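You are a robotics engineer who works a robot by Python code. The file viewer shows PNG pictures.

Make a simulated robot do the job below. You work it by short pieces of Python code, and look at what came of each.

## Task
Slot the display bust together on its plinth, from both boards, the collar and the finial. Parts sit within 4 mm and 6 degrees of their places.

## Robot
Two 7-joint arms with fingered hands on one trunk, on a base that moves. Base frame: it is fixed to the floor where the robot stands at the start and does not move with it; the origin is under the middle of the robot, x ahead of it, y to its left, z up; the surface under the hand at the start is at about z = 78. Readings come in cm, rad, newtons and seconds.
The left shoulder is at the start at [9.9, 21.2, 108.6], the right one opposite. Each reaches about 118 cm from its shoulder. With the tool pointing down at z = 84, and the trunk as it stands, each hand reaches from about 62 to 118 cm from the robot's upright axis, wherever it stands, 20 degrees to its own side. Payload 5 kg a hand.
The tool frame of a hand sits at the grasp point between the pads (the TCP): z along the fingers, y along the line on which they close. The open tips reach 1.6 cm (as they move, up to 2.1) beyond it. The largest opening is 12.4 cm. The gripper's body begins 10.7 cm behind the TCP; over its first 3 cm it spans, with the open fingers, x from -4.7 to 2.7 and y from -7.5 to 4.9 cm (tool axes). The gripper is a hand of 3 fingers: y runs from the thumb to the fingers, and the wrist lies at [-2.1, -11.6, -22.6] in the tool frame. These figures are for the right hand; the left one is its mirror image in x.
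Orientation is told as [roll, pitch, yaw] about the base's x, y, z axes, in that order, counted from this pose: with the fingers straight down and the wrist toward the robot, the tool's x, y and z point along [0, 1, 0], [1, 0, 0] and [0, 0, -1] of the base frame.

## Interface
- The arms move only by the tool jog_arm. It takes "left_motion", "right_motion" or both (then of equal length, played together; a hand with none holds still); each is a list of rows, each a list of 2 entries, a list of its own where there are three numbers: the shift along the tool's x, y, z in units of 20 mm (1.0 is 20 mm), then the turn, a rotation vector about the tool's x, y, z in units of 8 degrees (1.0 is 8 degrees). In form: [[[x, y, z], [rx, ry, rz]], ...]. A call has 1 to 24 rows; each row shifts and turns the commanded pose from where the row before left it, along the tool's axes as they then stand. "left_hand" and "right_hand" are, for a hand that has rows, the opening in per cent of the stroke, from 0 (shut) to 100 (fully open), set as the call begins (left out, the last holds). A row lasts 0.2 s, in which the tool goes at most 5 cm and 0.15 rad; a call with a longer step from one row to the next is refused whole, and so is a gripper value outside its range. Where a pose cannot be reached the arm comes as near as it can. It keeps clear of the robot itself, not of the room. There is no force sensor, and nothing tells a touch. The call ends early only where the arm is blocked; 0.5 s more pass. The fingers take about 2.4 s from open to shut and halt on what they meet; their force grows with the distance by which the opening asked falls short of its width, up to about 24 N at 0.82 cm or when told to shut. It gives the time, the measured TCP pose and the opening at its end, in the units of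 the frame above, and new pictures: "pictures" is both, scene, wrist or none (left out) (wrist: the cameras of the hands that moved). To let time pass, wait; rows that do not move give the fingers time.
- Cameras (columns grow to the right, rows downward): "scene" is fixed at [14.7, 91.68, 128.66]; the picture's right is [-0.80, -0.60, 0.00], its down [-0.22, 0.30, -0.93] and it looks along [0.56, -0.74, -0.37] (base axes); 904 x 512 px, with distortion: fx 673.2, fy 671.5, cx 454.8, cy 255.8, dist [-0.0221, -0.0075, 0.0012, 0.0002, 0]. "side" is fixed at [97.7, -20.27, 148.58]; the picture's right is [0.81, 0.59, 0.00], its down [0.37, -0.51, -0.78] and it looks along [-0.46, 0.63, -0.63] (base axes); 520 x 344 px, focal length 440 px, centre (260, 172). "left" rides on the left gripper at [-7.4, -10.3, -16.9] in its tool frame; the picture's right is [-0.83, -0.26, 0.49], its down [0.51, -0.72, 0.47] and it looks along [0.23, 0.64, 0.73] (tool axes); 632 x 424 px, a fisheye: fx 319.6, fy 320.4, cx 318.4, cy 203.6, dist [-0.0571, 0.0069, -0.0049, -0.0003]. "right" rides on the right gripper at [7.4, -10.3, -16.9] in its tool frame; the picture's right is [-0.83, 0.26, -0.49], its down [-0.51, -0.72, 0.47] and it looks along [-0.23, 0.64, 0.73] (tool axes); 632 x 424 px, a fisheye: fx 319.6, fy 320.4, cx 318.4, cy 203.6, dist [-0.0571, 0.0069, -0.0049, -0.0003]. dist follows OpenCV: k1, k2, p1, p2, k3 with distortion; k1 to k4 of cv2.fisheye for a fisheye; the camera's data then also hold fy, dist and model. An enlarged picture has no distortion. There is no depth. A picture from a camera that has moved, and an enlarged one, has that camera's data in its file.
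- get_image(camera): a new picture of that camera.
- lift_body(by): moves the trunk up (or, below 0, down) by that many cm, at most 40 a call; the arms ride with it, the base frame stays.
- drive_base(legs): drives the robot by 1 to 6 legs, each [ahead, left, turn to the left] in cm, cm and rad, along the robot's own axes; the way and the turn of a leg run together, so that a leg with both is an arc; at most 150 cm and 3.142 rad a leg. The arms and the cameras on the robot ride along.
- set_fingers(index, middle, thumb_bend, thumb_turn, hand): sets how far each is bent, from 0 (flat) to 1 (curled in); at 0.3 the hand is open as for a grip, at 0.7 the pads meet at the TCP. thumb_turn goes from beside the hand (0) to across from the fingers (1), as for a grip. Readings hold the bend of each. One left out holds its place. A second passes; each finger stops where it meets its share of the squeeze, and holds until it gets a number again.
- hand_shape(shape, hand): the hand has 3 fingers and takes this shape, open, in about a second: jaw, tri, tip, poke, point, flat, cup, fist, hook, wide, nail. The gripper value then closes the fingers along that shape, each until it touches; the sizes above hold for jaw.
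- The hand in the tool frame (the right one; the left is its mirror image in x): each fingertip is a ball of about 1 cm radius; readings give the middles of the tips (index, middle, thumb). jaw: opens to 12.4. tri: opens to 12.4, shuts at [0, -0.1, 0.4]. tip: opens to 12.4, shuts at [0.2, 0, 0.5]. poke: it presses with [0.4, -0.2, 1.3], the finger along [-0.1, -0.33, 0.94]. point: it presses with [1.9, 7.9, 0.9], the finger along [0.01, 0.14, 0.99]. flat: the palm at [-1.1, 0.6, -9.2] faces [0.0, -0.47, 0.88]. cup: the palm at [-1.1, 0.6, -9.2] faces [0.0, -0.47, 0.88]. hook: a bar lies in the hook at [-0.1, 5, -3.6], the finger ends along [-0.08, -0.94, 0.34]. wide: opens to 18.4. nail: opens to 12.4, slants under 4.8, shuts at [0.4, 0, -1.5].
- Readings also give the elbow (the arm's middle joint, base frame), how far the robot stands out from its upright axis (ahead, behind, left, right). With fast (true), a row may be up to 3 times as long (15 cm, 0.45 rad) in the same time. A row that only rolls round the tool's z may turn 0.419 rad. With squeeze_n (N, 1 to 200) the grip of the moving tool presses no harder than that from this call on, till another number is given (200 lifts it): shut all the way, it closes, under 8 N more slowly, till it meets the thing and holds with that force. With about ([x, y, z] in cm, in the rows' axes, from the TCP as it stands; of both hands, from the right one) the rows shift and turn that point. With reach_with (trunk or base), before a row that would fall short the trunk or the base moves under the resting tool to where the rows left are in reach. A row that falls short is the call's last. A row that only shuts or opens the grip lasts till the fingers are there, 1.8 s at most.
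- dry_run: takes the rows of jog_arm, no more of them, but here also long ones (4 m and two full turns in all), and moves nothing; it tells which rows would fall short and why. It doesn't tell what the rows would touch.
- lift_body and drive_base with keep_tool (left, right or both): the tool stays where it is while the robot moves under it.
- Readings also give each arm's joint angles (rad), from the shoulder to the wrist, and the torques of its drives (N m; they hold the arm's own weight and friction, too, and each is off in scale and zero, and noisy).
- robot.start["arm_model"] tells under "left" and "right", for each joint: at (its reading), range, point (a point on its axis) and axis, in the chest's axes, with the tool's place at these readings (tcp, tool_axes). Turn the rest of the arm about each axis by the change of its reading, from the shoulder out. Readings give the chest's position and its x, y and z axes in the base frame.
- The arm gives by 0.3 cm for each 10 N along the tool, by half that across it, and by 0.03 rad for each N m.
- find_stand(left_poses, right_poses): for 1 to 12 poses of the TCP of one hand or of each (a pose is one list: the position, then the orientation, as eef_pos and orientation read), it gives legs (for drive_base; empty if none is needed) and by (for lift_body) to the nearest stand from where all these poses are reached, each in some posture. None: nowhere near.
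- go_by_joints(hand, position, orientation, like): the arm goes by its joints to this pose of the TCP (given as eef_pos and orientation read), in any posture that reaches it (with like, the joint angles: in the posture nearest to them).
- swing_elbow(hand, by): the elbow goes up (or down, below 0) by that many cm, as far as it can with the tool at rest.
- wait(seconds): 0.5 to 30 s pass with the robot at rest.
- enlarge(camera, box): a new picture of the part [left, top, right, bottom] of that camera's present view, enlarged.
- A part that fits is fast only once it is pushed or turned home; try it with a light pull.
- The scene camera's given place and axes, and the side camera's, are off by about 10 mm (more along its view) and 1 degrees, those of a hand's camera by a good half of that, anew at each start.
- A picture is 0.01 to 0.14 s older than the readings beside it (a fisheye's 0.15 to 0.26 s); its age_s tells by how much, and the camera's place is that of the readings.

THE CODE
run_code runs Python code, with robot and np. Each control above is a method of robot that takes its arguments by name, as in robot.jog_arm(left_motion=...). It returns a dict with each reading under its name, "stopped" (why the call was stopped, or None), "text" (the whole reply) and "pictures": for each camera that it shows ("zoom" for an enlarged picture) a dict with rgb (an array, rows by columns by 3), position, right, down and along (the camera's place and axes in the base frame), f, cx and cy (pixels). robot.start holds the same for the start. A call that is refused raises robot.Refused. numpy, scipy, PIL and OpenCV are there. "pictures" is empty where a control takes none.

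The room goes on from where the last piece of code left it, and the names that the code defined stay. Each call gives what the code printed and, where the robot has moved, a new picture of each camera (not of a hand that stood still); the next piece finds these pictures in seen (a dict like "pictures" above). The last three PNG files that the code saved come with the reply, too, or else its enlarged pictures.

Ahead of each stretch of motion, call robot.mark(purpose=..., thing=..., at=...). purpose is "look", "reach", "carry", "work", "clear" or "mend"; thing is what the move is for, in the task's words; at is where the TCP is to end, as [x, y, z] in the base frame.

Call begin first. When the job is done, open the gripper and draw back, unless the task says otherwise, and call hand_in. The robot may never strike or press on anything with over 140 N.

Request:
begin()

```text
The code runs in /workdir/runs/start0.
time_s: 0.0
left_eef_pos: [46.27, 51.63, 111.85]
left_orientation: [0.0, 0.0, -0.001]
left_finger_gap: 12.36
left_shape: jaw
left_bend: [0.3, 0.3, 0.3, 0.97]
left_fingertips: [[-0.89, 7.13, 0.42], [1.59, 7.06, 0.53], [-0.05, -7.24, 0.27]]
left_joint angles: [0.445, 1.342, 1.079, 2.196, 1.58, -1.848, 0.436]
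left_joint torques: [8.48, 35.74, 10.37, -0.92, -0.62, 1.57, 0.1]
left_elbow: [10.18, 68.49, 100.78]
right_eef_pos: [59.99, 2.22, 107.27]
right_orientation: [0.0, 0.001, -0.001]
right_finger_gap: 12.35
right_shape: jaw
right_bend: [0.3, 0.3, 0.3, 0.97]
right_fingertips: [[0.91, 7.01, 0.35], [-1.5, 7.2, 0.51], [0.01, -7.18, 0.2]]
right_joint angles: [2.264, 0.48, -1.103, 2.182, -1.922, 1.984, -1.637]
right_joint torques: [30.6, -2.19, 18.23, -1.14, -1.28, -0.54, 0.17]
right_elbow: [53.85, -40.55, 113.1]
trunk travel left (down, up): [-27.5, 28.8]
robot x, y, heading: [-0.06, -0.01, -0.003]
stands out: [69.6, 29.7, 76.6, 49.1]
chest position: [8.41, 0.06, 109.88]
chest axes: [[0.8074, 0.0, -0.59], [0.0, 1.0, 0.0], [0.59, 0.0, 0.8074]]
at 0 s; pictures: scene, right, left, side
```

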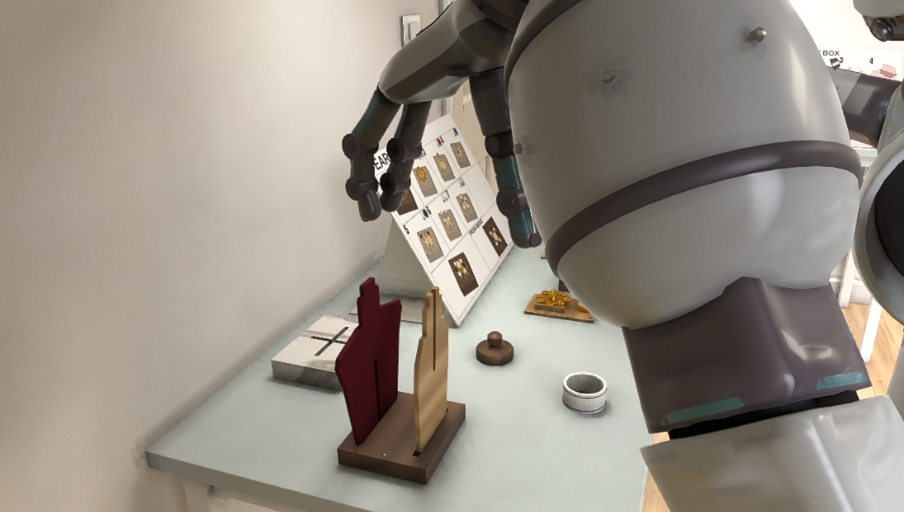

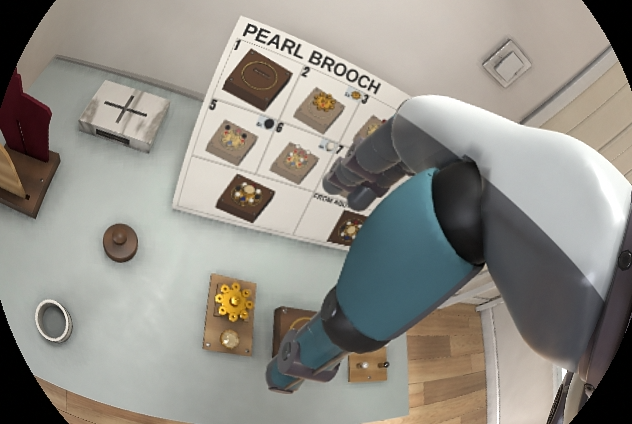

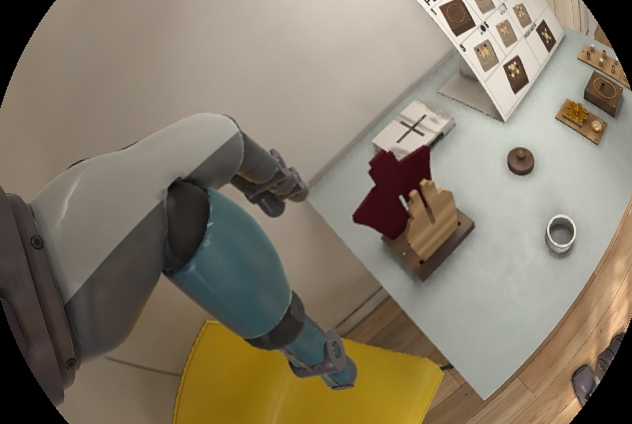

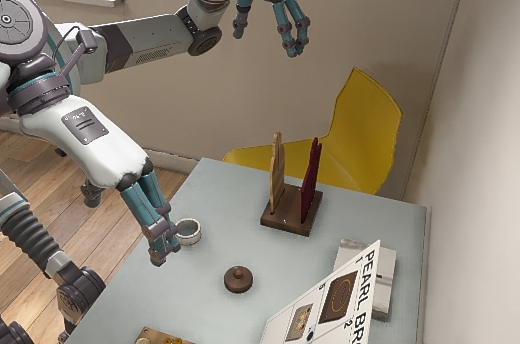

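```python
from PIL import Image
import cv2, json
print(robot.start.keys())
for k,v in robot.start['pictures'].items():
    print(k, {kk:(vv if kk!='rgb' else vv.shape) for kk,vv in v.items()})
print(robot.start['arm_model'])
z1=robot.enlarge(camera='scene', box=[260,260,480,500])
z2=robot.enlarge(camera='side', box=[220,110,420,330])
z3=robot.enlarge(camera='left', box=[340,90,500,290])
print({kk:(vv if kk!='rgb' else vv.shape) for kk,vv in z1['pictures']['zoom'].items()})
```

```text
dict_keys(['stopped', 'text', 'time_s', 'left_eef_pos', 'left_orientation', 'left_finger_gap', 'left_shape', 'left_bend', 'left_fingertips', 'left_joint angles', 'left_joint torques', 'left_elbow', 'right_eef_pos', 'right_orientation', 'right_finger_gap', 'right_shape', 'right_bend', 'right_fingertips', 'right_joint angles', 'right_joint torques', 'right_elbow', 'trunk travel left (down, up)', 'robot x, y, heading', 'stands out', 'chest position', 'chest axes', 'pictures', 'arm_model'])
scene {'position': array([ 14.7 ,  91.68, 128.66]), 'right': array([-0.8002, -0.5997,  0.    ]), 'down': array([-0.2243,  0.2993, -0.9274]), 'along': array([ 0.5562, -0.7422, -0.374 ]), 'f': 673.2, 'cx': 454.8, 'cy': 255.8, 'fy': 671.5, 'dist': array([-0.0221, -0.0075,  0.0012,  0.0002,  0.    ]), 'model': 'radial', 'age_s': 0.056, 'rgb': (512, 904, 3)}
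right {'position': array([ 49.82,   9.63, 124.34]), 'right': array([ 0.2613, -0.8292,  0.4941]), 'down': array([-0.7217, -0.5078, -0.4704]), 'along': array([ 0.641 , -0.2336, -0.7311]), 'f': 319.6, 'cx': 318.4, 'cy': 203.6, 'fy': 320.4, 'dist': array([-0.0571,  0.0069, -0.0049, -0.0003]), 'model': 'fisheye', 'age_s': 0.199, 'rgb': (424, 632, 3)}
left {'position': array([ 35.9 ,  44.41, 128.83]), 'right': array([-0.2606, -0.8308, -0.4919]), 'down': array([-0.7215,  0.5061, -0.4726]), 'along': array([ 0.6415,  0.2317, -0.7313]), 'f': 319.6, 'cx': 318.4, 'cy': 203.6, 'fy': 320.4, 'dist': array([-0.0571,  0.0069, -0.0049, -0.0003]), 'model': 'fisheye', 'age_s': 0.176, 'rgb': (424, 632, 3)}
side {'position': array([ 97.7 , -20.27, 148.58]), 'right': array([0.8106, 0.5856, 0.    ]), 'down': array([ 0.3678, -0.5092, -0.7781]), 'along': array([-0.4556,  0.6308, -0.6281]), 'f': 440.0, 'cx': 260.0, 'cy': 172.0, 'age_s': 0.021, 'rgb': (344, 520, 3)}
{'left': {'at': [0.44419, 1.34129, 1.07914, 2.19545, 1.5804, -1.849, 0.43686], 'range': [[-1.15192, 2.96706], [-0.40143, 2.56563], [-2.56563, 2.56563], [0.03491, 2.51327], [-2.86234, 2.86234], [-2.00713, 2.00713], [-3.00197, 3.00197]], 'point': [[2.0, 12.79, 0.0], [2.0, 21.17, 0.0], [3.4, 35.15, -2.95], [6.88, 68.48, -6.32], [7.14, 65.99, 8.05], [6.82, 53.77, 35.48], [12.08, 53.77, 33.89]], 'axis': [[0.0, -1.0, 0.0], [0.903, 0.0, 0.4297], [-0.0978, -0.9738, 0.2054], [0.9936, -0.1074, -0.0363], [0.0106, 0.4068, -0.9135], [-0.1223, -0.9061, -0.4049], [-0.9572, -0.0001, 0.2894]], 'slides': [False, False, False, False, False, False, False], 'tcp': [29.48, 51.64, 24.11], 'tool_axes': [[-0.0002, 1.0, -0.0001], [0.8072, 0.0002, 0.5903], [0.5903, 0.0, -0.8072]]}, 'right': {'at': [2.26439, 0.48031, -1.10375, 2.18131, -1.92196, 1.98514, -1.63677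], 'range': [[-1.15192, 2.96706], [-0.40143, 2.56563], [-2.56563, 2.56563], [0.03491, 2.51327], [-2.86234, 2.86234], [-2.00713, 2.00713], [-3.00197, 3.00197]], 'point': [[2.0, -12.8, 0.0], [2.0, -21.17, 0.0], [11.79, -27.8, 8.14], [34.73, -40.43, 29.32], [31.61, -27.25, 34.71], [20.59, 0.19, 39.96], [25.85, 0.18, 38.36]], 'axis': [[0.0, -1.0, 0.0], [0.6394, 0.0, -0.7689], [0.6819, -0.462, 0.5671], [-0.7308, -0.3994, 0.5535], [-0.367, 0.9137, 0.1747], [-0.289, 0.0666, -0.955], [0.9571, -0.0008, -0.2896]], 'slides': [False, False, False, False, False, False, False], 'tcp': [43.25, 2.31, 28.58], 'tool_axes': [[0.0009, 1.0, 0.0004], [0.8073, -0.001, 0.5901], [0.5901, -0.0003, -0.8073]]}}
{'position': array([ 14.7 ,  91.68, 128.66]), 'right': array([-0.8002, -0.5997,  0.    ]), 'down': array([-0.2243,  0.2993, -0.9274]), 'along': array([ 0.5562, -0.7422, -0.374 ]), 'f': 1428.9, 'cx': 632.8, 'cy': -8.9, 'age_s': 0.056, 'rgb': (513, 904, 3)}
at 0 s; pictures: 002_zoom.png, 003_zoom.png, 004_zoom.png
```

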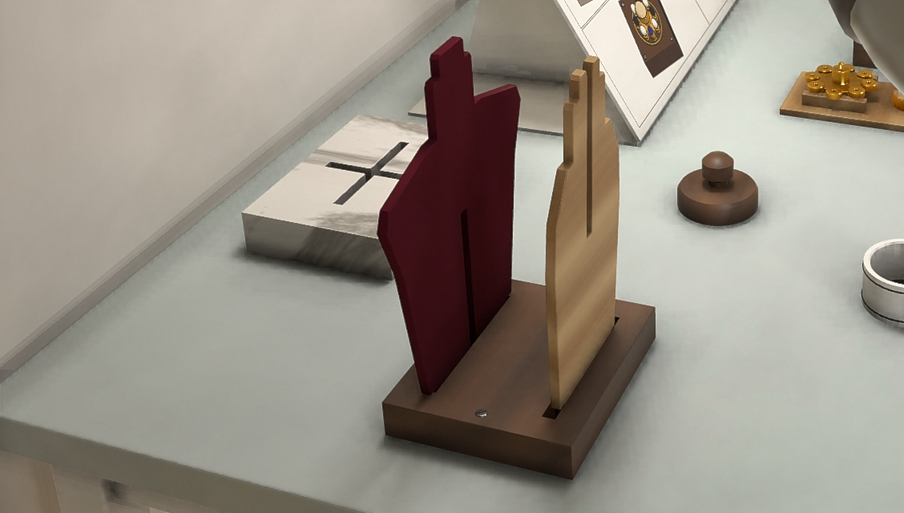

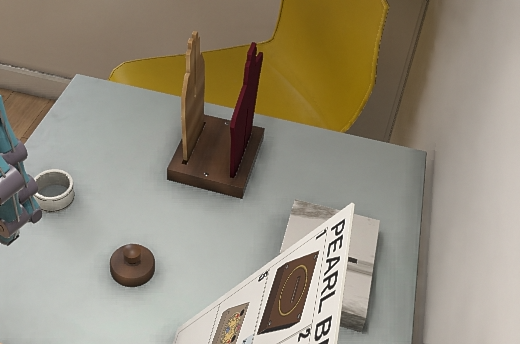

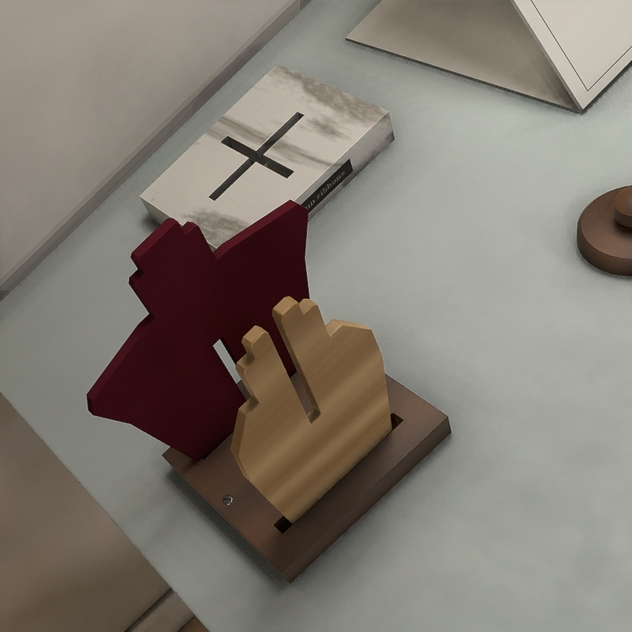

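```python
Z={}
def zoom(name,cam,box,show=True):
    r=robot.enlarge(camera=cam, box=box)
    p=r['pictures']['zoom']; Z[name]=p
    if show: Image.fromarray(p['rgb']).save(f'{name}.png')
    return p
def info(p): return {kk:(vv if kk!='rgb' else vv.shape) for kk,vv in p.items()}
Z['s0']=z1['pictures']['zoom'];Z['d0']=z2['pictures']['zoom'];Z['l0']=z3['pictures']['zoom']
print(info(Z['d0']));print(info(Z['l0']))
print(info(zoom('r_pl','right',[70,70,180,165])))
print(info(zoom('l_pl','left',[365,95,460,165])))
print(info(zoom('s_pl','scene',[262,305,362,400])))
```

```text
{'position': array([ 97.7 , -20.27, 148.58]), 'right': array([0.8106, 0.5856, 0.    ]), 'down': array([ 0.3678, -0.5092, -0.7781]), 'along': array([-0.4556,  0.6308, -0.6281]), 'f': 688.1, 'cx': 166.2, 'cy': 96.9, 'age_s': 0.021, 'rgb': (344, 520, 3)}
{'position': array([ 35.9 ,  44.41, 128.83]), 'right': array([-0.2606, -0.8308, -0.4919]), 'down': array([-0.7215,  0.5061, -0.4726]), 'along': array([ 0.6415,  0.2317, -0.7313]), 'f': 835.6, 'cx': -3.5, 'cy': 363.0, 'age_s': 0.176, 'rgb': (632, 632, 3)}
{'position': array([ 49.82,   9.63, 124.34]), 'right': array([ 0.2613, -0.8292,  0.4941]), 'down': array([-0.7217, -0.5078, -0.4704]), 'along': array([ 0.641 , -0.2336, -0.7311]), 'f': 903.3, 'cx': 1057.2, 'cy': 658.7, 'age_s': 0.199, 'rgb': (632, 632, 3)}
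{'position': array([ 35.9 ,  44.41, 128.83]), 'right': array([-0.2606, -0.8308, -0.4919]), 'down': array([-0.7215,  0.5061, -0.4726]), 'along': array([ 0.6415,  0.2317, -0.7313]), 'f': 1761.6, 'cx': -260.7, 'cy': 764.8, 'age_s': 0.176, 'rgb': (632, 632, 3)}
{'position': array([ 14.7 ,  91.68, 128.66]), 'right': array([-0.8002, -0.5997,  0.    ]), 'down': array([-0.2243,  0.2993, -0.9274]), 'along': array([ 0.5562, -0.7422, -0.374 ]), 'f': 3615.0, 'cx': 1220.4, 'cy': -264.8, 'age_s': 0.056, 'rgb': (513, 904, 3)}
at 0 s; pictures: r_pl.png, l_pl.png, s_pl.png
```

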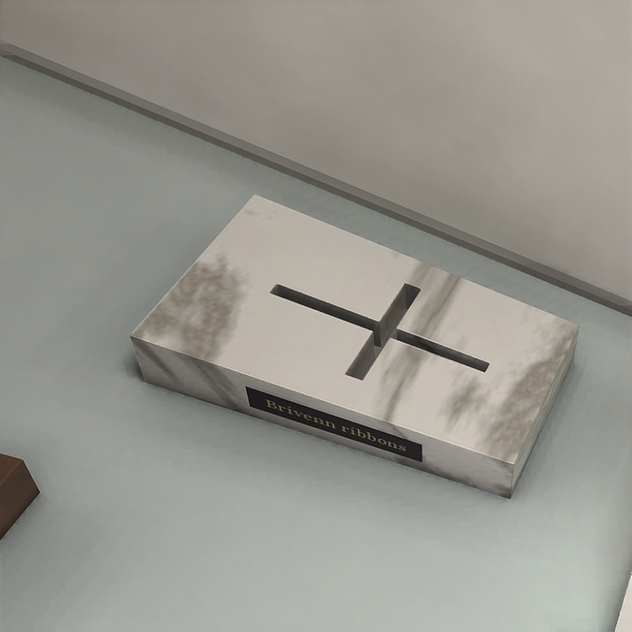

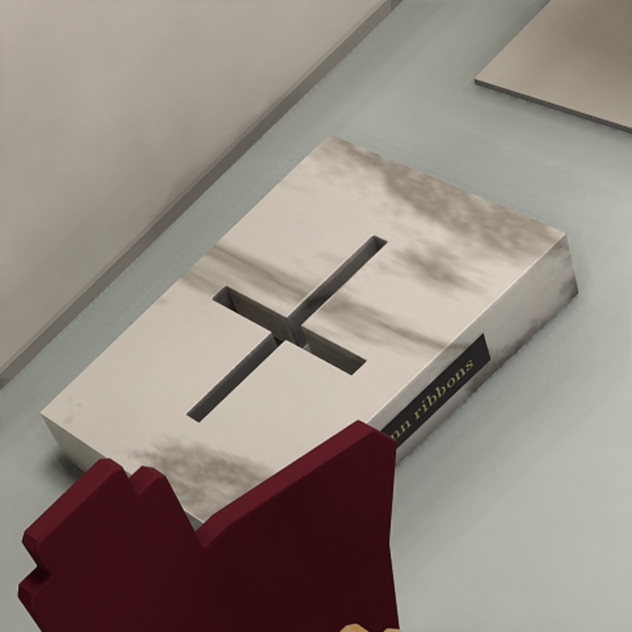

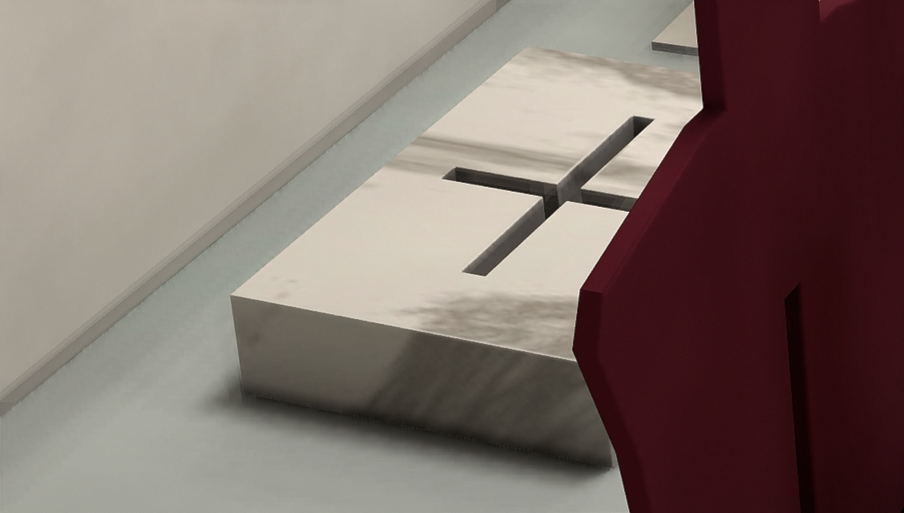

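```python
print(info(zoom('l_bd','left',[345,135,485,285])))
print(info(zoom('s_bt','scene',[325,270,465,380])))
print(info(zoom('s_bb','scene',[325,375,475,490])))
```

```text
{'position': array([ 35.9 ,  44.41, 128.83]), 'right': array([-0.2606, -0.8308, -0.4919]), 'down': array([-0.7215,  0.5061, -0.4726]), 'along': array([ 0.6415,  0.2317, -0.7313]), 'f': 1171.0, 'cx': -86.5, 'cy': 287.6, 'age_s': 0.176, 'rgb': (632, 632, 3)}
{'position': array([ 14.7 ,  91.68, 128.66]), 'right': array([-0.8002, -0.5997,  0.    ]), 'down': array([-0.2243,  0.2993, -0.9274]), 'along': array([ 0.5562, -0.7422, -0.374 ]), 'f': 3127.6, 'cx': 730.2, 'cy': -66.2, 'age_s': 0.056, 'rgb': (513, 904, 3)}
{'position': array([ 14.7 ,  91.68, 128.66]), 'right': array([-0.8002, -0.5997,  0.    ]), 'down': array([-0.2243,  0.2993, -0.9274]), 'along': array([ 0.5562, -0.7422, -0.374 ]), 'f': 2980.3, 'cx': 695.4, 'cy': -529.1, 'age_s': 0.056, 'rgb': (513, 904, 3)}
at 0 s; pictures: l_bd.png, s_bt.png, s_bb.png
```

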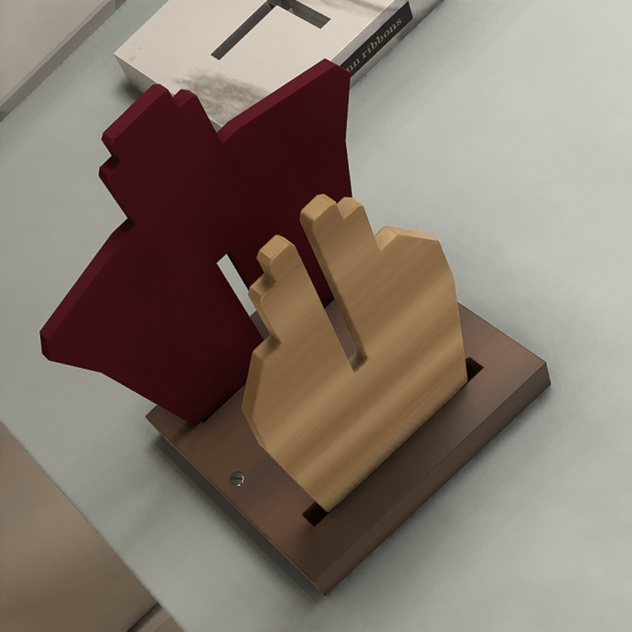

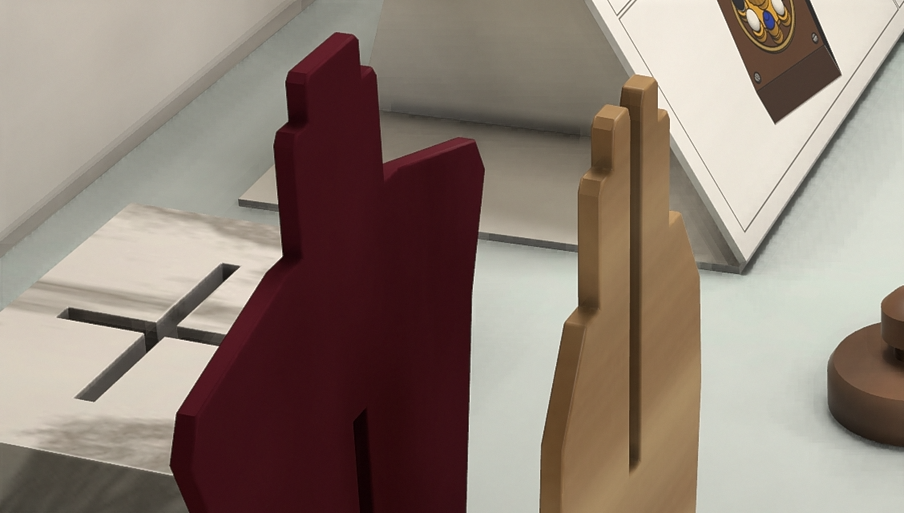

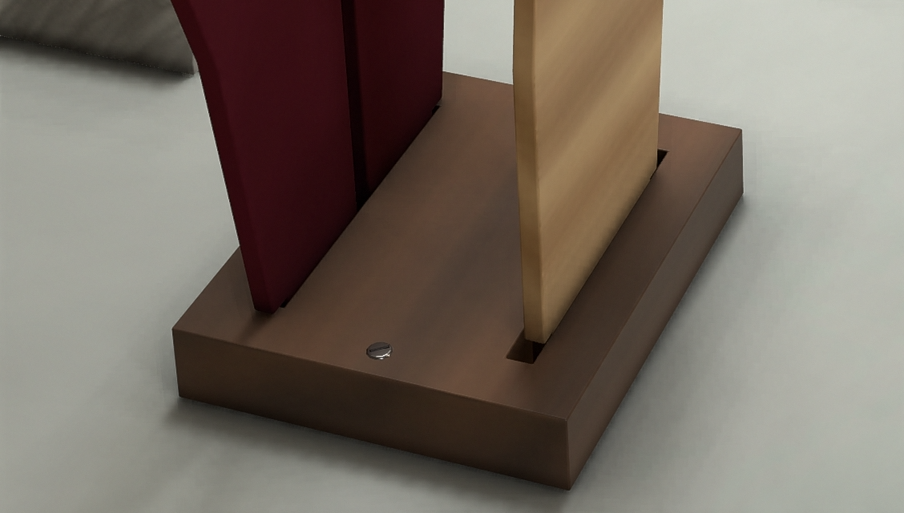

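```python
print(info(zoom('d_bd','side',[250,125,340,240])))
print(info(zoom('r_bd','right',[0,60,80,225])))
print(info(zoom('d_cf','side',[165,210,265,300])))
```

```text
{'position': array([ 97.7 , -20.27, 148.58]), 'right': array([0.8106, 0.5856, 0.    ]), 'down': array([ 0.3678, -0.5092, -0.7781]), 'along': array([-0.4556,  0.6308, -0.6281]), 'f': 1316.3, 'cx': 155.3, 'cy': 140.6, 'age_s': 0.021, 'rgb': (344, 520, 3)}
{'position': array([ 49.82,   9.63, 124.34]), 'right': array([ 0.2613, -0.8292,  0.4941]), 'down': array([-0.7217, -0.5078, -0.4704]), 'along': array([ 0.641 , -0.2336, -0.7311]), 'f': 278.9, 'cx': 598.1, 'cy': 598.1, 'age_s': 0.199, 'rgb': (632, 632, 3)}
{'position': array([ 97.7 , -20.27, 148.58]), 'right': array([0.8106, 0.5856, 0.    ]), 'down': array([ 0.3678, -0.5092, -0.7781]), 'along': array([-0.4556,  0.6308, -0.6281]), 'f': 1682.0, 'cx': 432.0, 'cy': -145.2, 'age_s': 0.021, 'rgb': (344, 520, 3)}
at 0 s; pictures: d_bd.png, r_bd.png, d_cf.png
```

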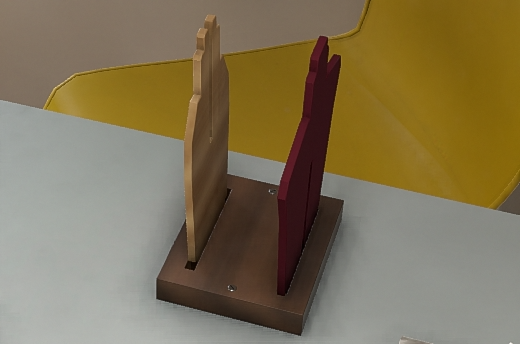

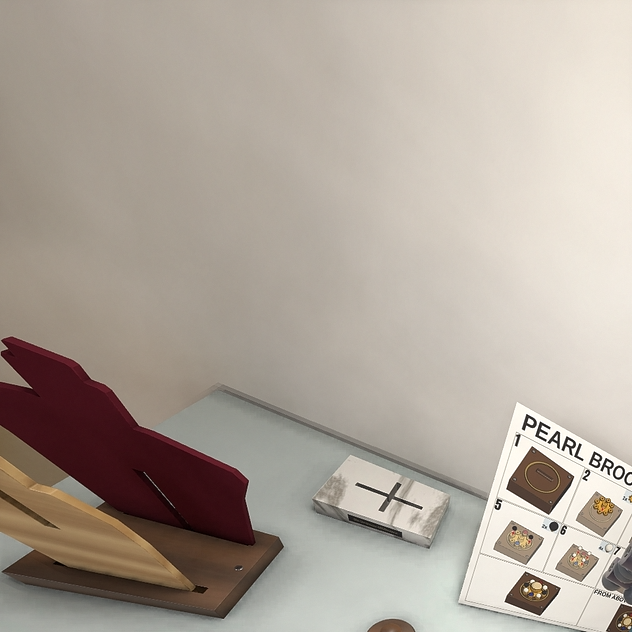

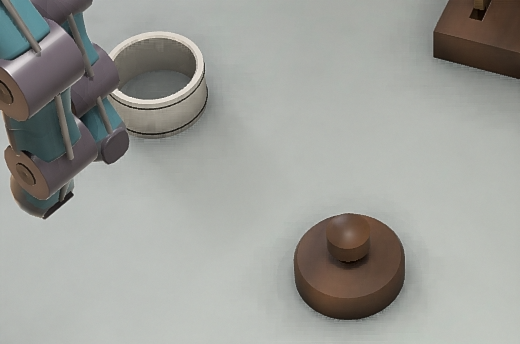

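```python
print(info(zoom('s_cf','scene',[465,320,615,425])))
print(info(zoom('r_cf','right',[25,215,150,350])))
print(info(zoom('l_cf','left',[495,135,590,260])))
```

```text
{'position': array([ 14.7 ,  91.68, 128.66]), 'right': array([-0.8002, -0.5997,  0.    ]), 'down': array([-0.2243,  0.2993, -0.9274]), 'along': array([ 0.5562, -0.7422, -0.374 ]), 'f': 3272.3, 'cx': 37.1, 'cy': -312.8, 'age_s': 0.056, 'rgb': (513, 904, 3)}
{'position': array([ 49.82,   9.63, 124.34]), 'right': array([ 0.2613, -0.8292,  0.4941]), 'down': array([-0.7217, -0.5078, -0.4704]), 'along': array([ 0.641 , -0.2336, -0.7311]), 'f': 540.8, 'cx': 952.6, 'cy': 67.8, 'age_s': 0.199, 'rgb': (632, 632, 3)}
{'position': array([ 35.9 ,  44.41, 128.83]), 'right': array([-0.2606, -0.8308, -0.4919]), 'down': array([-0.7215,  0.5061, -0.4726]), 'along': array([ 0.6415,  0.2317, -0.7313]), 'f': 987.2, 'cx': -622.5, 'cy': 345.4, 'age_s': 0.176, 'rgb': (632, 632, 3)}
at 0 s; pictures: s_cf.png, r_cf.png, l_cf.png
```

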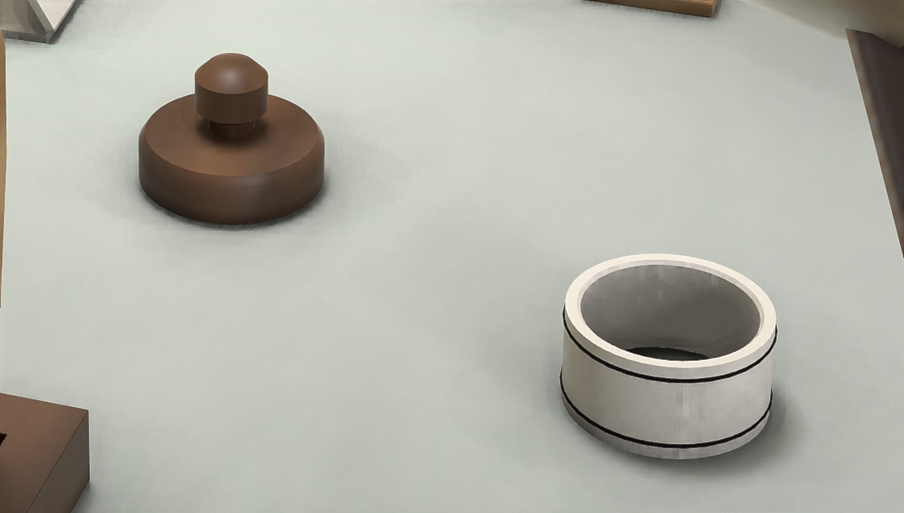

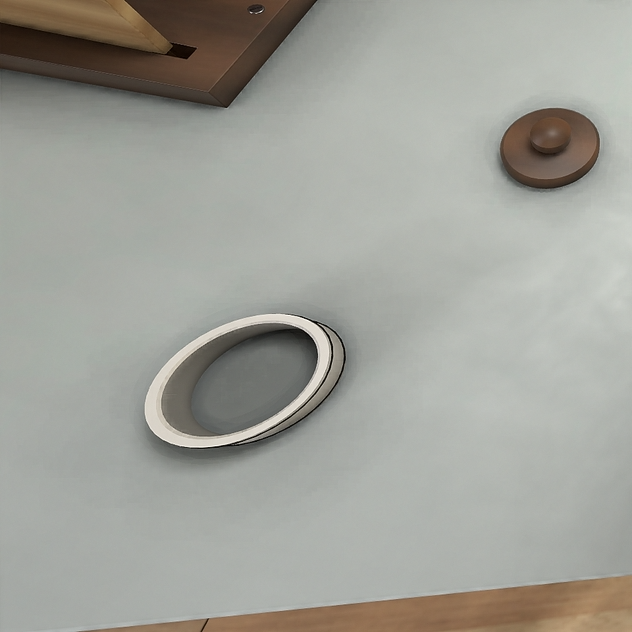

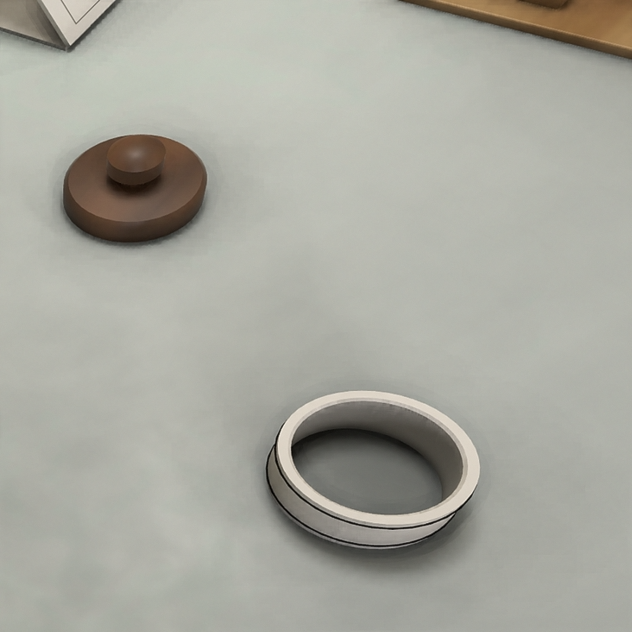

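```python
from PIL import ImageDraw
def crops(items, name, half=20, sc=7, cols=5, gain=1.0):
    # items: list of (zoomname,(u,v),label)
    W=2*half*sc
    rows=(len(items)+cols-1)//cols
    im=Image.new('RGB',(cols*W,rows*W))
    for i,(zn,(u,v),lab) in enumerate(items):
        a=Z[zn]['rgb']
        if gain!=1: a=np.clip(255*(a/255.)**(1/gain),0,255).astype(np.uint8)
        src=Image.fromarray(a)
        u0,v0=int(round(u))-half,int(round(v))-half
        c=src.crop((u0,v0,u0+2*half,v0+2*half)).resize((W,W),Image.BICUBIC)
        d=ImageDraw.Draw(c)
        x,y=(u-u0+0.5)*sc,(v-v0+0.5)*sc
        d.line([x-12,y,x-4,y],fill=(0,255,0));d.line([x+4,y,x+12,y],fill=(0,255,0))
        d.line([x,y-12,x,y-4],fill=(0,255,0));d.line([x,y+4,x,y+12],fill=(0,255,0))
        d.text((2,2),f'{zn} {lab} {u:.1f},{v:.1f}',fill=(255,0,0))
        im.paste(c,((i%cols)*W,(i//cols)*W))
    im.save(name+'.png')
obs={
'PA':{'r_pl':(254,195),'l_pl':(41,413),'s_pl':(231,295)},
'PB':{'r_pl':(578,323),'l_pl':(330,137),'s_pl':(527,47)},
'PC':{'r_pl':(513,464),'l_pl':(566,233)},
'PD':{'r_pl':(131,337)},
'L1':{'r_pl':(277,284),'l_pl':(186,415),'s_pl':(462,272)},
'L2':{'r_pl':(270,292),'l_pl':(199,422),'s_pl':(486,276)},
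'L3':{'r_pl':(489,363),'l_pl':(374,235),'s_pl':(634,116)},
'L4':{'r_pl':(484,373),'l_pl':(387,242),'s_pl':(654,119)},
'S1':{'r_pl':(404,284),'l_pl':(212,299),'s_pl':(442,179)},
'S2':{'r_pl':(420,290),'l_pl':(228,286),'s_pl':(456,167)},
'S3':{'r_pl':(346,375),'l_pl':(352,375)},
'S4':{'r_pl':(362,380),'l_pl':(367,361)},
}
items=[(z,uv,k) for k,d in obs.items() for z,uv in d.items()]
crops(items,'c1',half=12,sc=8,cols=7)
def ray(p,uv):
    d=p['along']+p['right']*(uv[0]-p['cx'])/p['f']+p['down']*(uv[1]-p['cy'])/p['f']
    return p['position'],d/np.linalg.norm(d)
def tri(d,ZZ=None):
    ZZ=ZZ or Z
    A=np.zeros((3,3));b=np.zeros(3);rs=[]
    for z,uv in d.items():
        o,r=ray(ZZ[z],uv);M=np.eye(3)-np.outer(r,r);A+=M;b+=M@o;rs.append((o,M))
    X=np.linalg.solve(A,b)
    return X,[round(float(np.linalg.norm(M@(X-o))),2) for o,M in rs]
for k,d in obs.items():
    if len(d)>1: print(k,*tri(d))
```

```text
PA [83.52932804 43.39702626 82.23390908] [1.25, 0.31, 1.47]
PB [87.74239938 29.44537852 82.20434611] [1.28, 0.43, 1.46]
PC [78.5695347  26.61178361 81.95499996] [0.39, 0.39]
L1 [79.62183148 39.24990664 82.21164074] [1.2, 0.36, 1.44]
L2 [78.97051943 39.04837462 82.24546771] [1.21, 0.35, 1.46]
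L3 [82.16598532 30.67703743 82.20170752] [1.17, 0.43, 1.43]
L4 [81.54191553 30.50080683 82.17661108] [1.1, 0.45, 1.39]
S1 [83.75577002 36.19525322 82.20607866] [1.16, 0.39, 1.43]
S2 [83.94444888 35.50727261 82.19743946] [1.19, 0.36, 1.41]
S3 [78.06832289 34.52453071 82.10646698] [0.42, 0.42]
S4 [78.22795426 33.88792569 82.15464983] [0.44, 0.44]
at 0 s; pictures: c1.png
```

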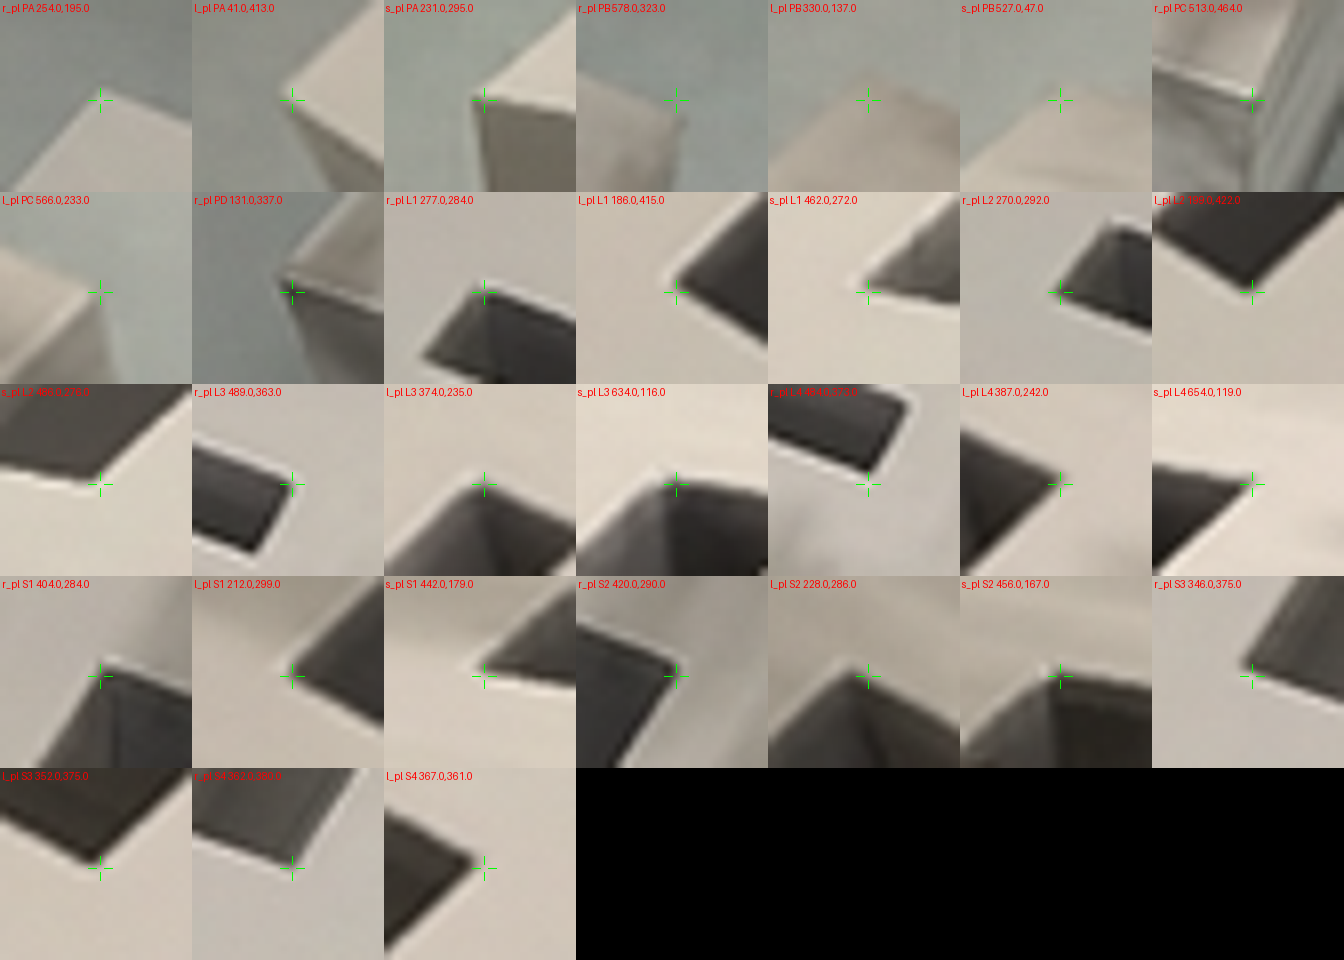

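```python
from scipy.spatial.transform import Rotation as Rot
R0=np.array([[0,1,0],[1,0,0],[0,0,-1.]]).T
def Rtool(o): return Rot.from_euler('xyz',o).as_matrix()@R0
def proj(p,X):
    d=np.asarray(X)-p['position']
    z=d@p['along']
    return np.stack([p['cx']+p['f']*(d@p['right'])/z,p['cy']+p['f']*(d@p['down'])/z],-1)
def tips(r,h):
    return np.array(r[h+'_eef_pos'])+np.array(r[h+'_fingertips'])@Rtool(r[h+'_orientation']).T
st=robot.start
def draw_tips(zn,T):
    p=Z[zn];im=Image.fromarray(p['rgb']);d=ImageDraw.Draw(im)
    for t in T:
        u,v=proj(p,t);r=p['f']*1.0/((t-p['position'])@p['along'])
        d.ellipse([u-r,v-r,u+r,v+r],outline=(0,255,0))
    return im
zoom('s_tip','scene',[330,120,560,260],False);zoom('d_tipr','side',[125,190,205,275],False);zoom('d_tipl','side',[220,0,320,65],False)
zoom('l_tip','left',[235,150,370,400],False);zoom('r_tip','right',[255,140,400,400],False)
TL,TR=tips(st,'left'),tips(st,'right')
draw_tips('s_tip',TL).save('a.png')
im=Image.new('RGB',(1040,344));im.paste(draw_tips('d_tipr',TR),(0,0));im.paste(draw_tips('d_tipl',TL),(520,0));im.save('b.png')
im=Image.new('RGB',(1264,632));im.paste(draw_tips('l_tip',TL),(0,0));im.paste(draw_tips('r_tip',TR),(632,0));im.save('c.png')
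```

```text
at 0 s; pictures: a.png, b.png, c.png
```

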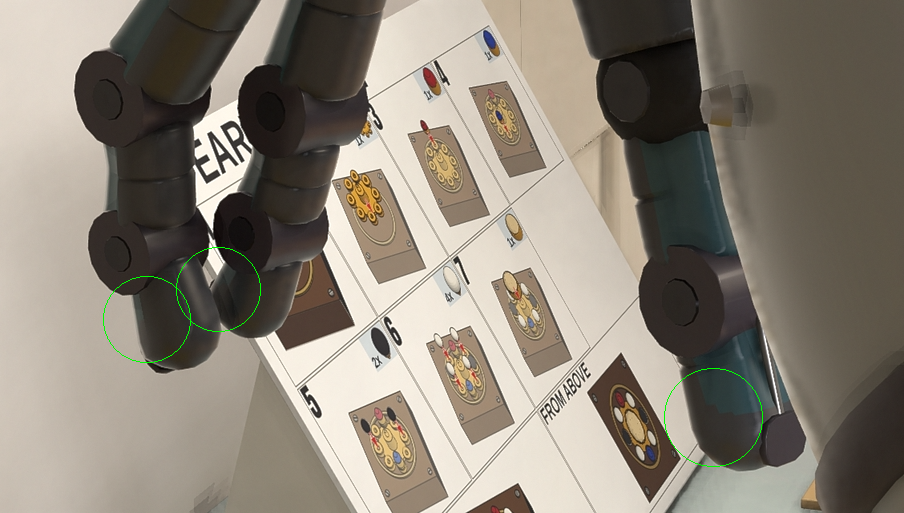

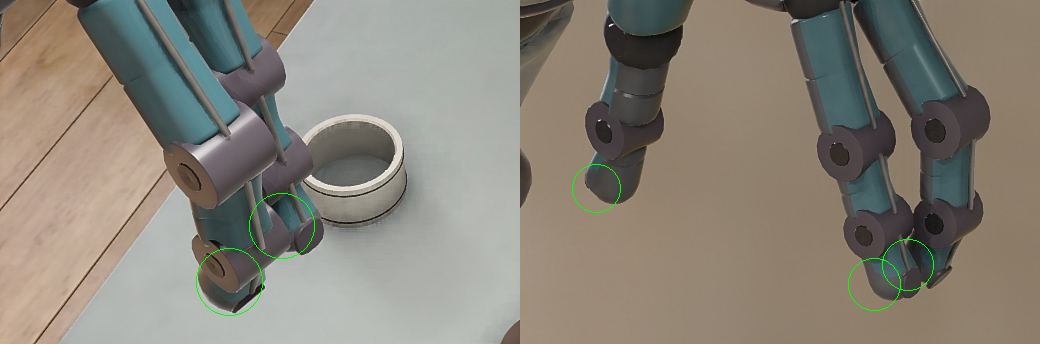

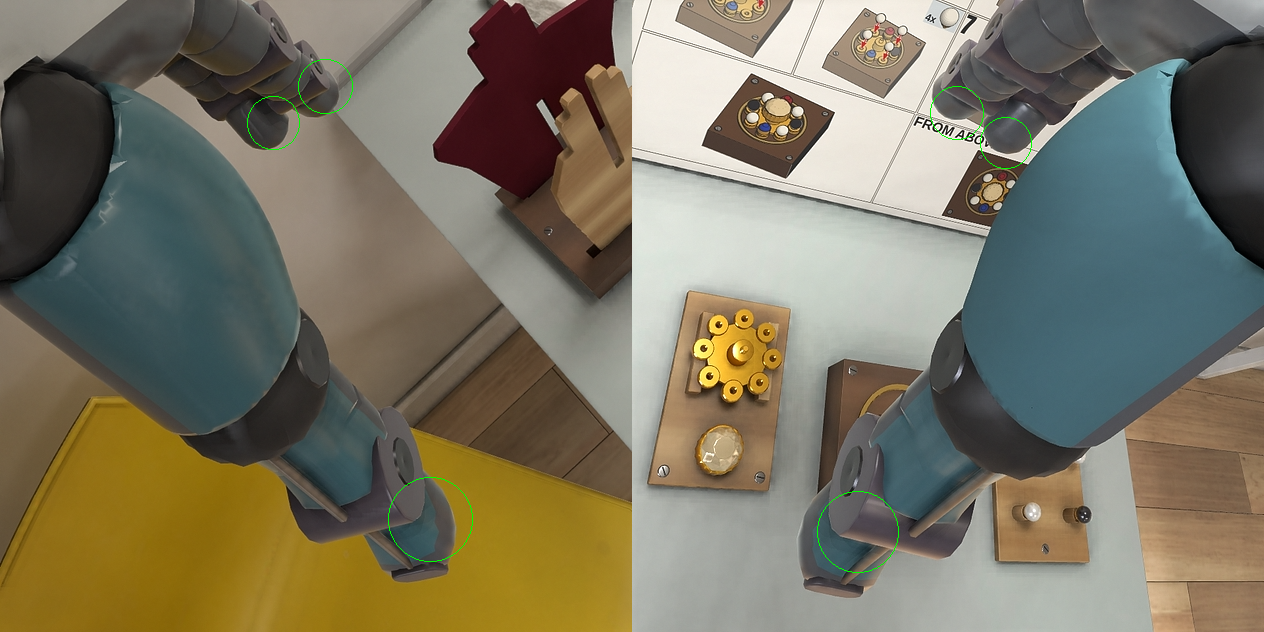

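```python
obs={
'PA':{'r_pl':(254,193.7),'l_pl':(39.7,412.2),'s_pl':(230,294.7)},
'PB':{'r_pl':(579.3,324.5),'l_pl':(330,133.5),'s_pl':(528,44.7)},
'PC':{'r_pl':(513.3,464),'l_pl':(565.7,232)},
'L1':{'r_pl':(276.7,283.5),'l_pl':(185.7,414.2),'s_pl':(461,271.7)},
'L2':{'r_pl':(269.3,292),'l_pl':(199,422),'s_pl':(485.3,275.5)},
'L3':{'r_pl':(489.2,362.7),'l_pl':(373.8,234.5),'s_pl':(632.8,115.5)},
'L4':{'r_pl':(484,371.8),'l_pl':(387.5,241.3),'s_pl':(654.5,118.7)},
'S1':{'r_pl':(404.3,282.2),'l_pl':(211.5,299),'s_pl':(441,178)},
'S2':{'r_pl':(420.5,288.7),'l_pl':(226.5,285),'s_pl':(454.8,166.3)},
'S3':{'r_pl':(344.5,373.7),'l_pl':(351.2,374.8)},
'S4':{'r_pl':(362.3,379.7),'l_pl':(366,360.2)},
}
zoom('r_rk','right',[15,135,70,222],False)
zoom('d_rk','side',[255,178,330,240],False)
zoom('d_top','side',[262,125,335,175],False)
zoom('l_rk','left',[375,200,480,285],False)
im=Image.new('RGB',(1264,632));im.paste(Image.fromarray(Z['r_rk']['rgb']),(0,0));im.paste(Image.fromarray(Z['l_rk']['rgb']),(632,0));im.save('a.png')
im=Image.new('RGB',(1040,344));im.paste(Image.fromarray(Z['d_rk']['rgb']),(0,0));im.paste(Image.fromarray(Z['d_top']['rgb']),(520,0));im.save('b.png')
zoom('l_top','left',[395,172,455,232])
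```

```text
at 0 s; pictures: a.png, b.png, l_top.png
```

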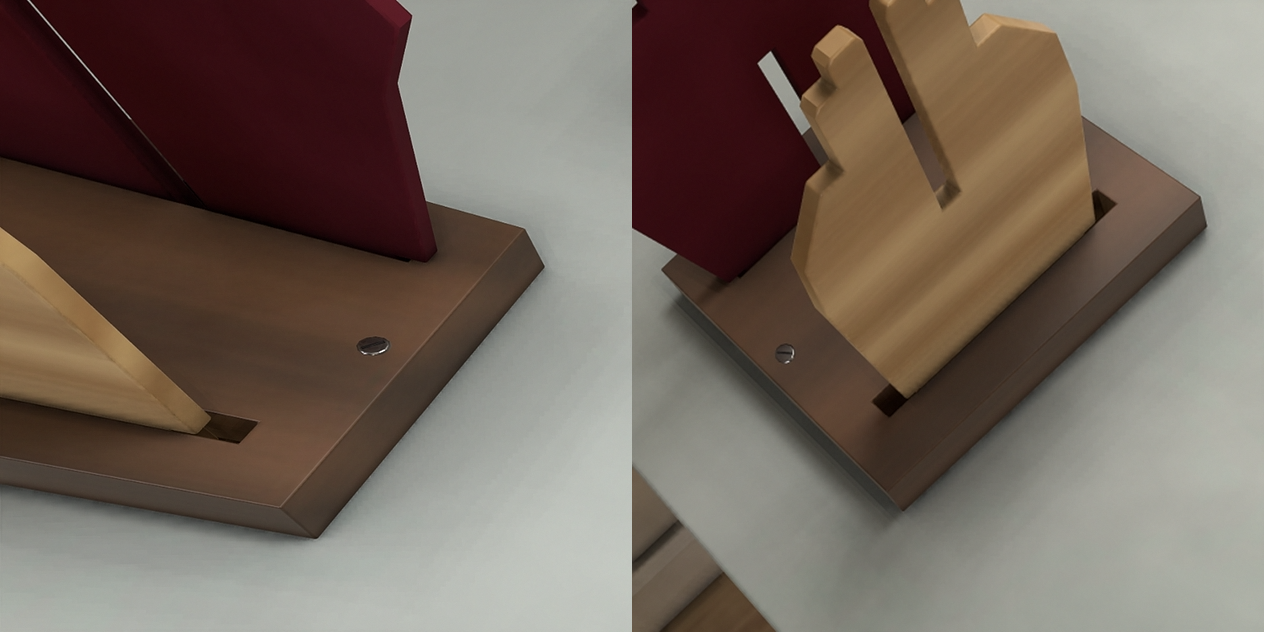

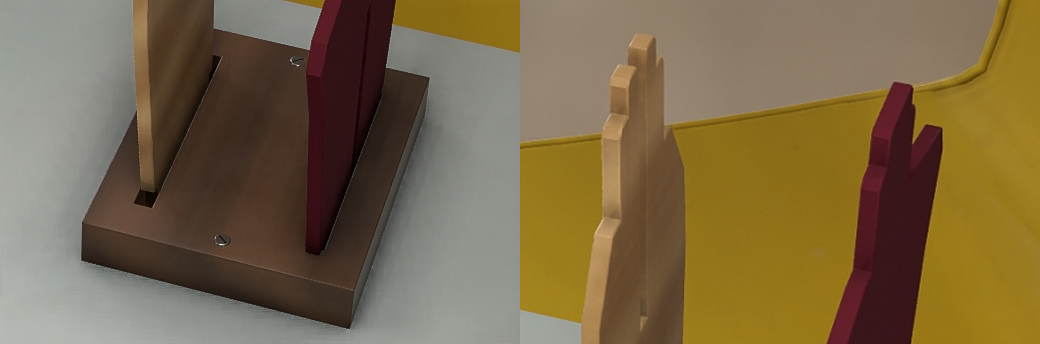

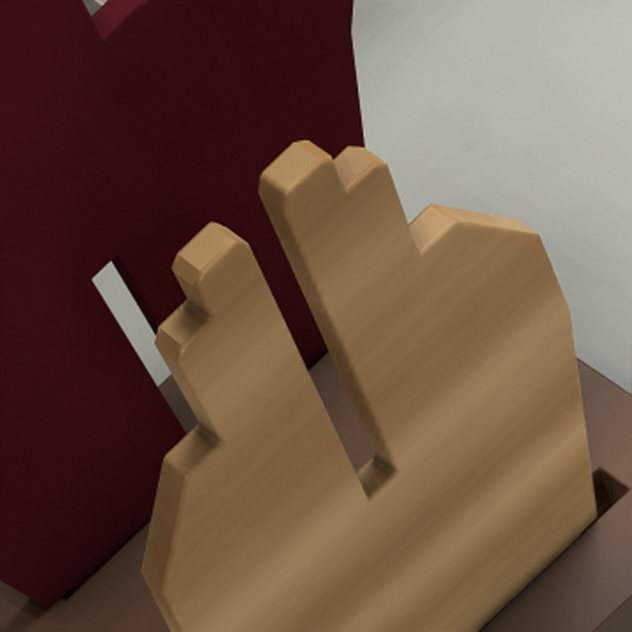

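```python
obs2={
'R1':{'s_bb':(172,329),'l_rk':(30,269),'d_rk':(429,77)},
'R2':{'s_bb':(567,420),'l_rk':(262,500)},
'R3':{'s_bb':(742,128),'l_rk':(567,196),'d_rk':(82,223),'r_rk':(281,507)},
'R4':{'d_rk':(353,289),'r_rk':(524,229)},
'R3b':{'s_bb':(743,194),'l_rk':(575,226),'d_rk':(81,260),'r_rk':(317,538)},
'R4b':{'d_rk':(350,328),'r_rk':(544,266)},
'R2b':{'s_bb':(570,489),'l_rk':(271,510)},
'SC1':{'s_bb':(379,350),'l_rk':(153,353),'d_rk':(297,61)},
'SC2':{'d_rk':(222,239),'r_rk':(373,345)},
'K1':{'s_bb':(506,357),'l_rk':(241,402),'d_rk':(222,58)},
'K2':{'s_bb':(533,363),'l_rk':(257,417)},
'K3':{'s_bb':(668,151),'l_rk':(485,203),'d_rk':(133,203),'r_rk':(239,444)},
'K4':{'l_rk':(466,189),'d_rk':(152,207),'r_rk':(258,421)},
'W1':{'s_bt':(609,108),'l_top':(205,246),'d_top':(123,37)},
'W2':{'s_bt':(639,78),'l_top':(295,166),'d_top':(103,69)},
}
items=[(z,uv,k) for k,d in obs2.items() for z,uv in d.items()]
crops(items,'c1',half=12,sc=8,cols=7,gain=1.4)
```

```text
at 0 s; pictures: c1.png
```

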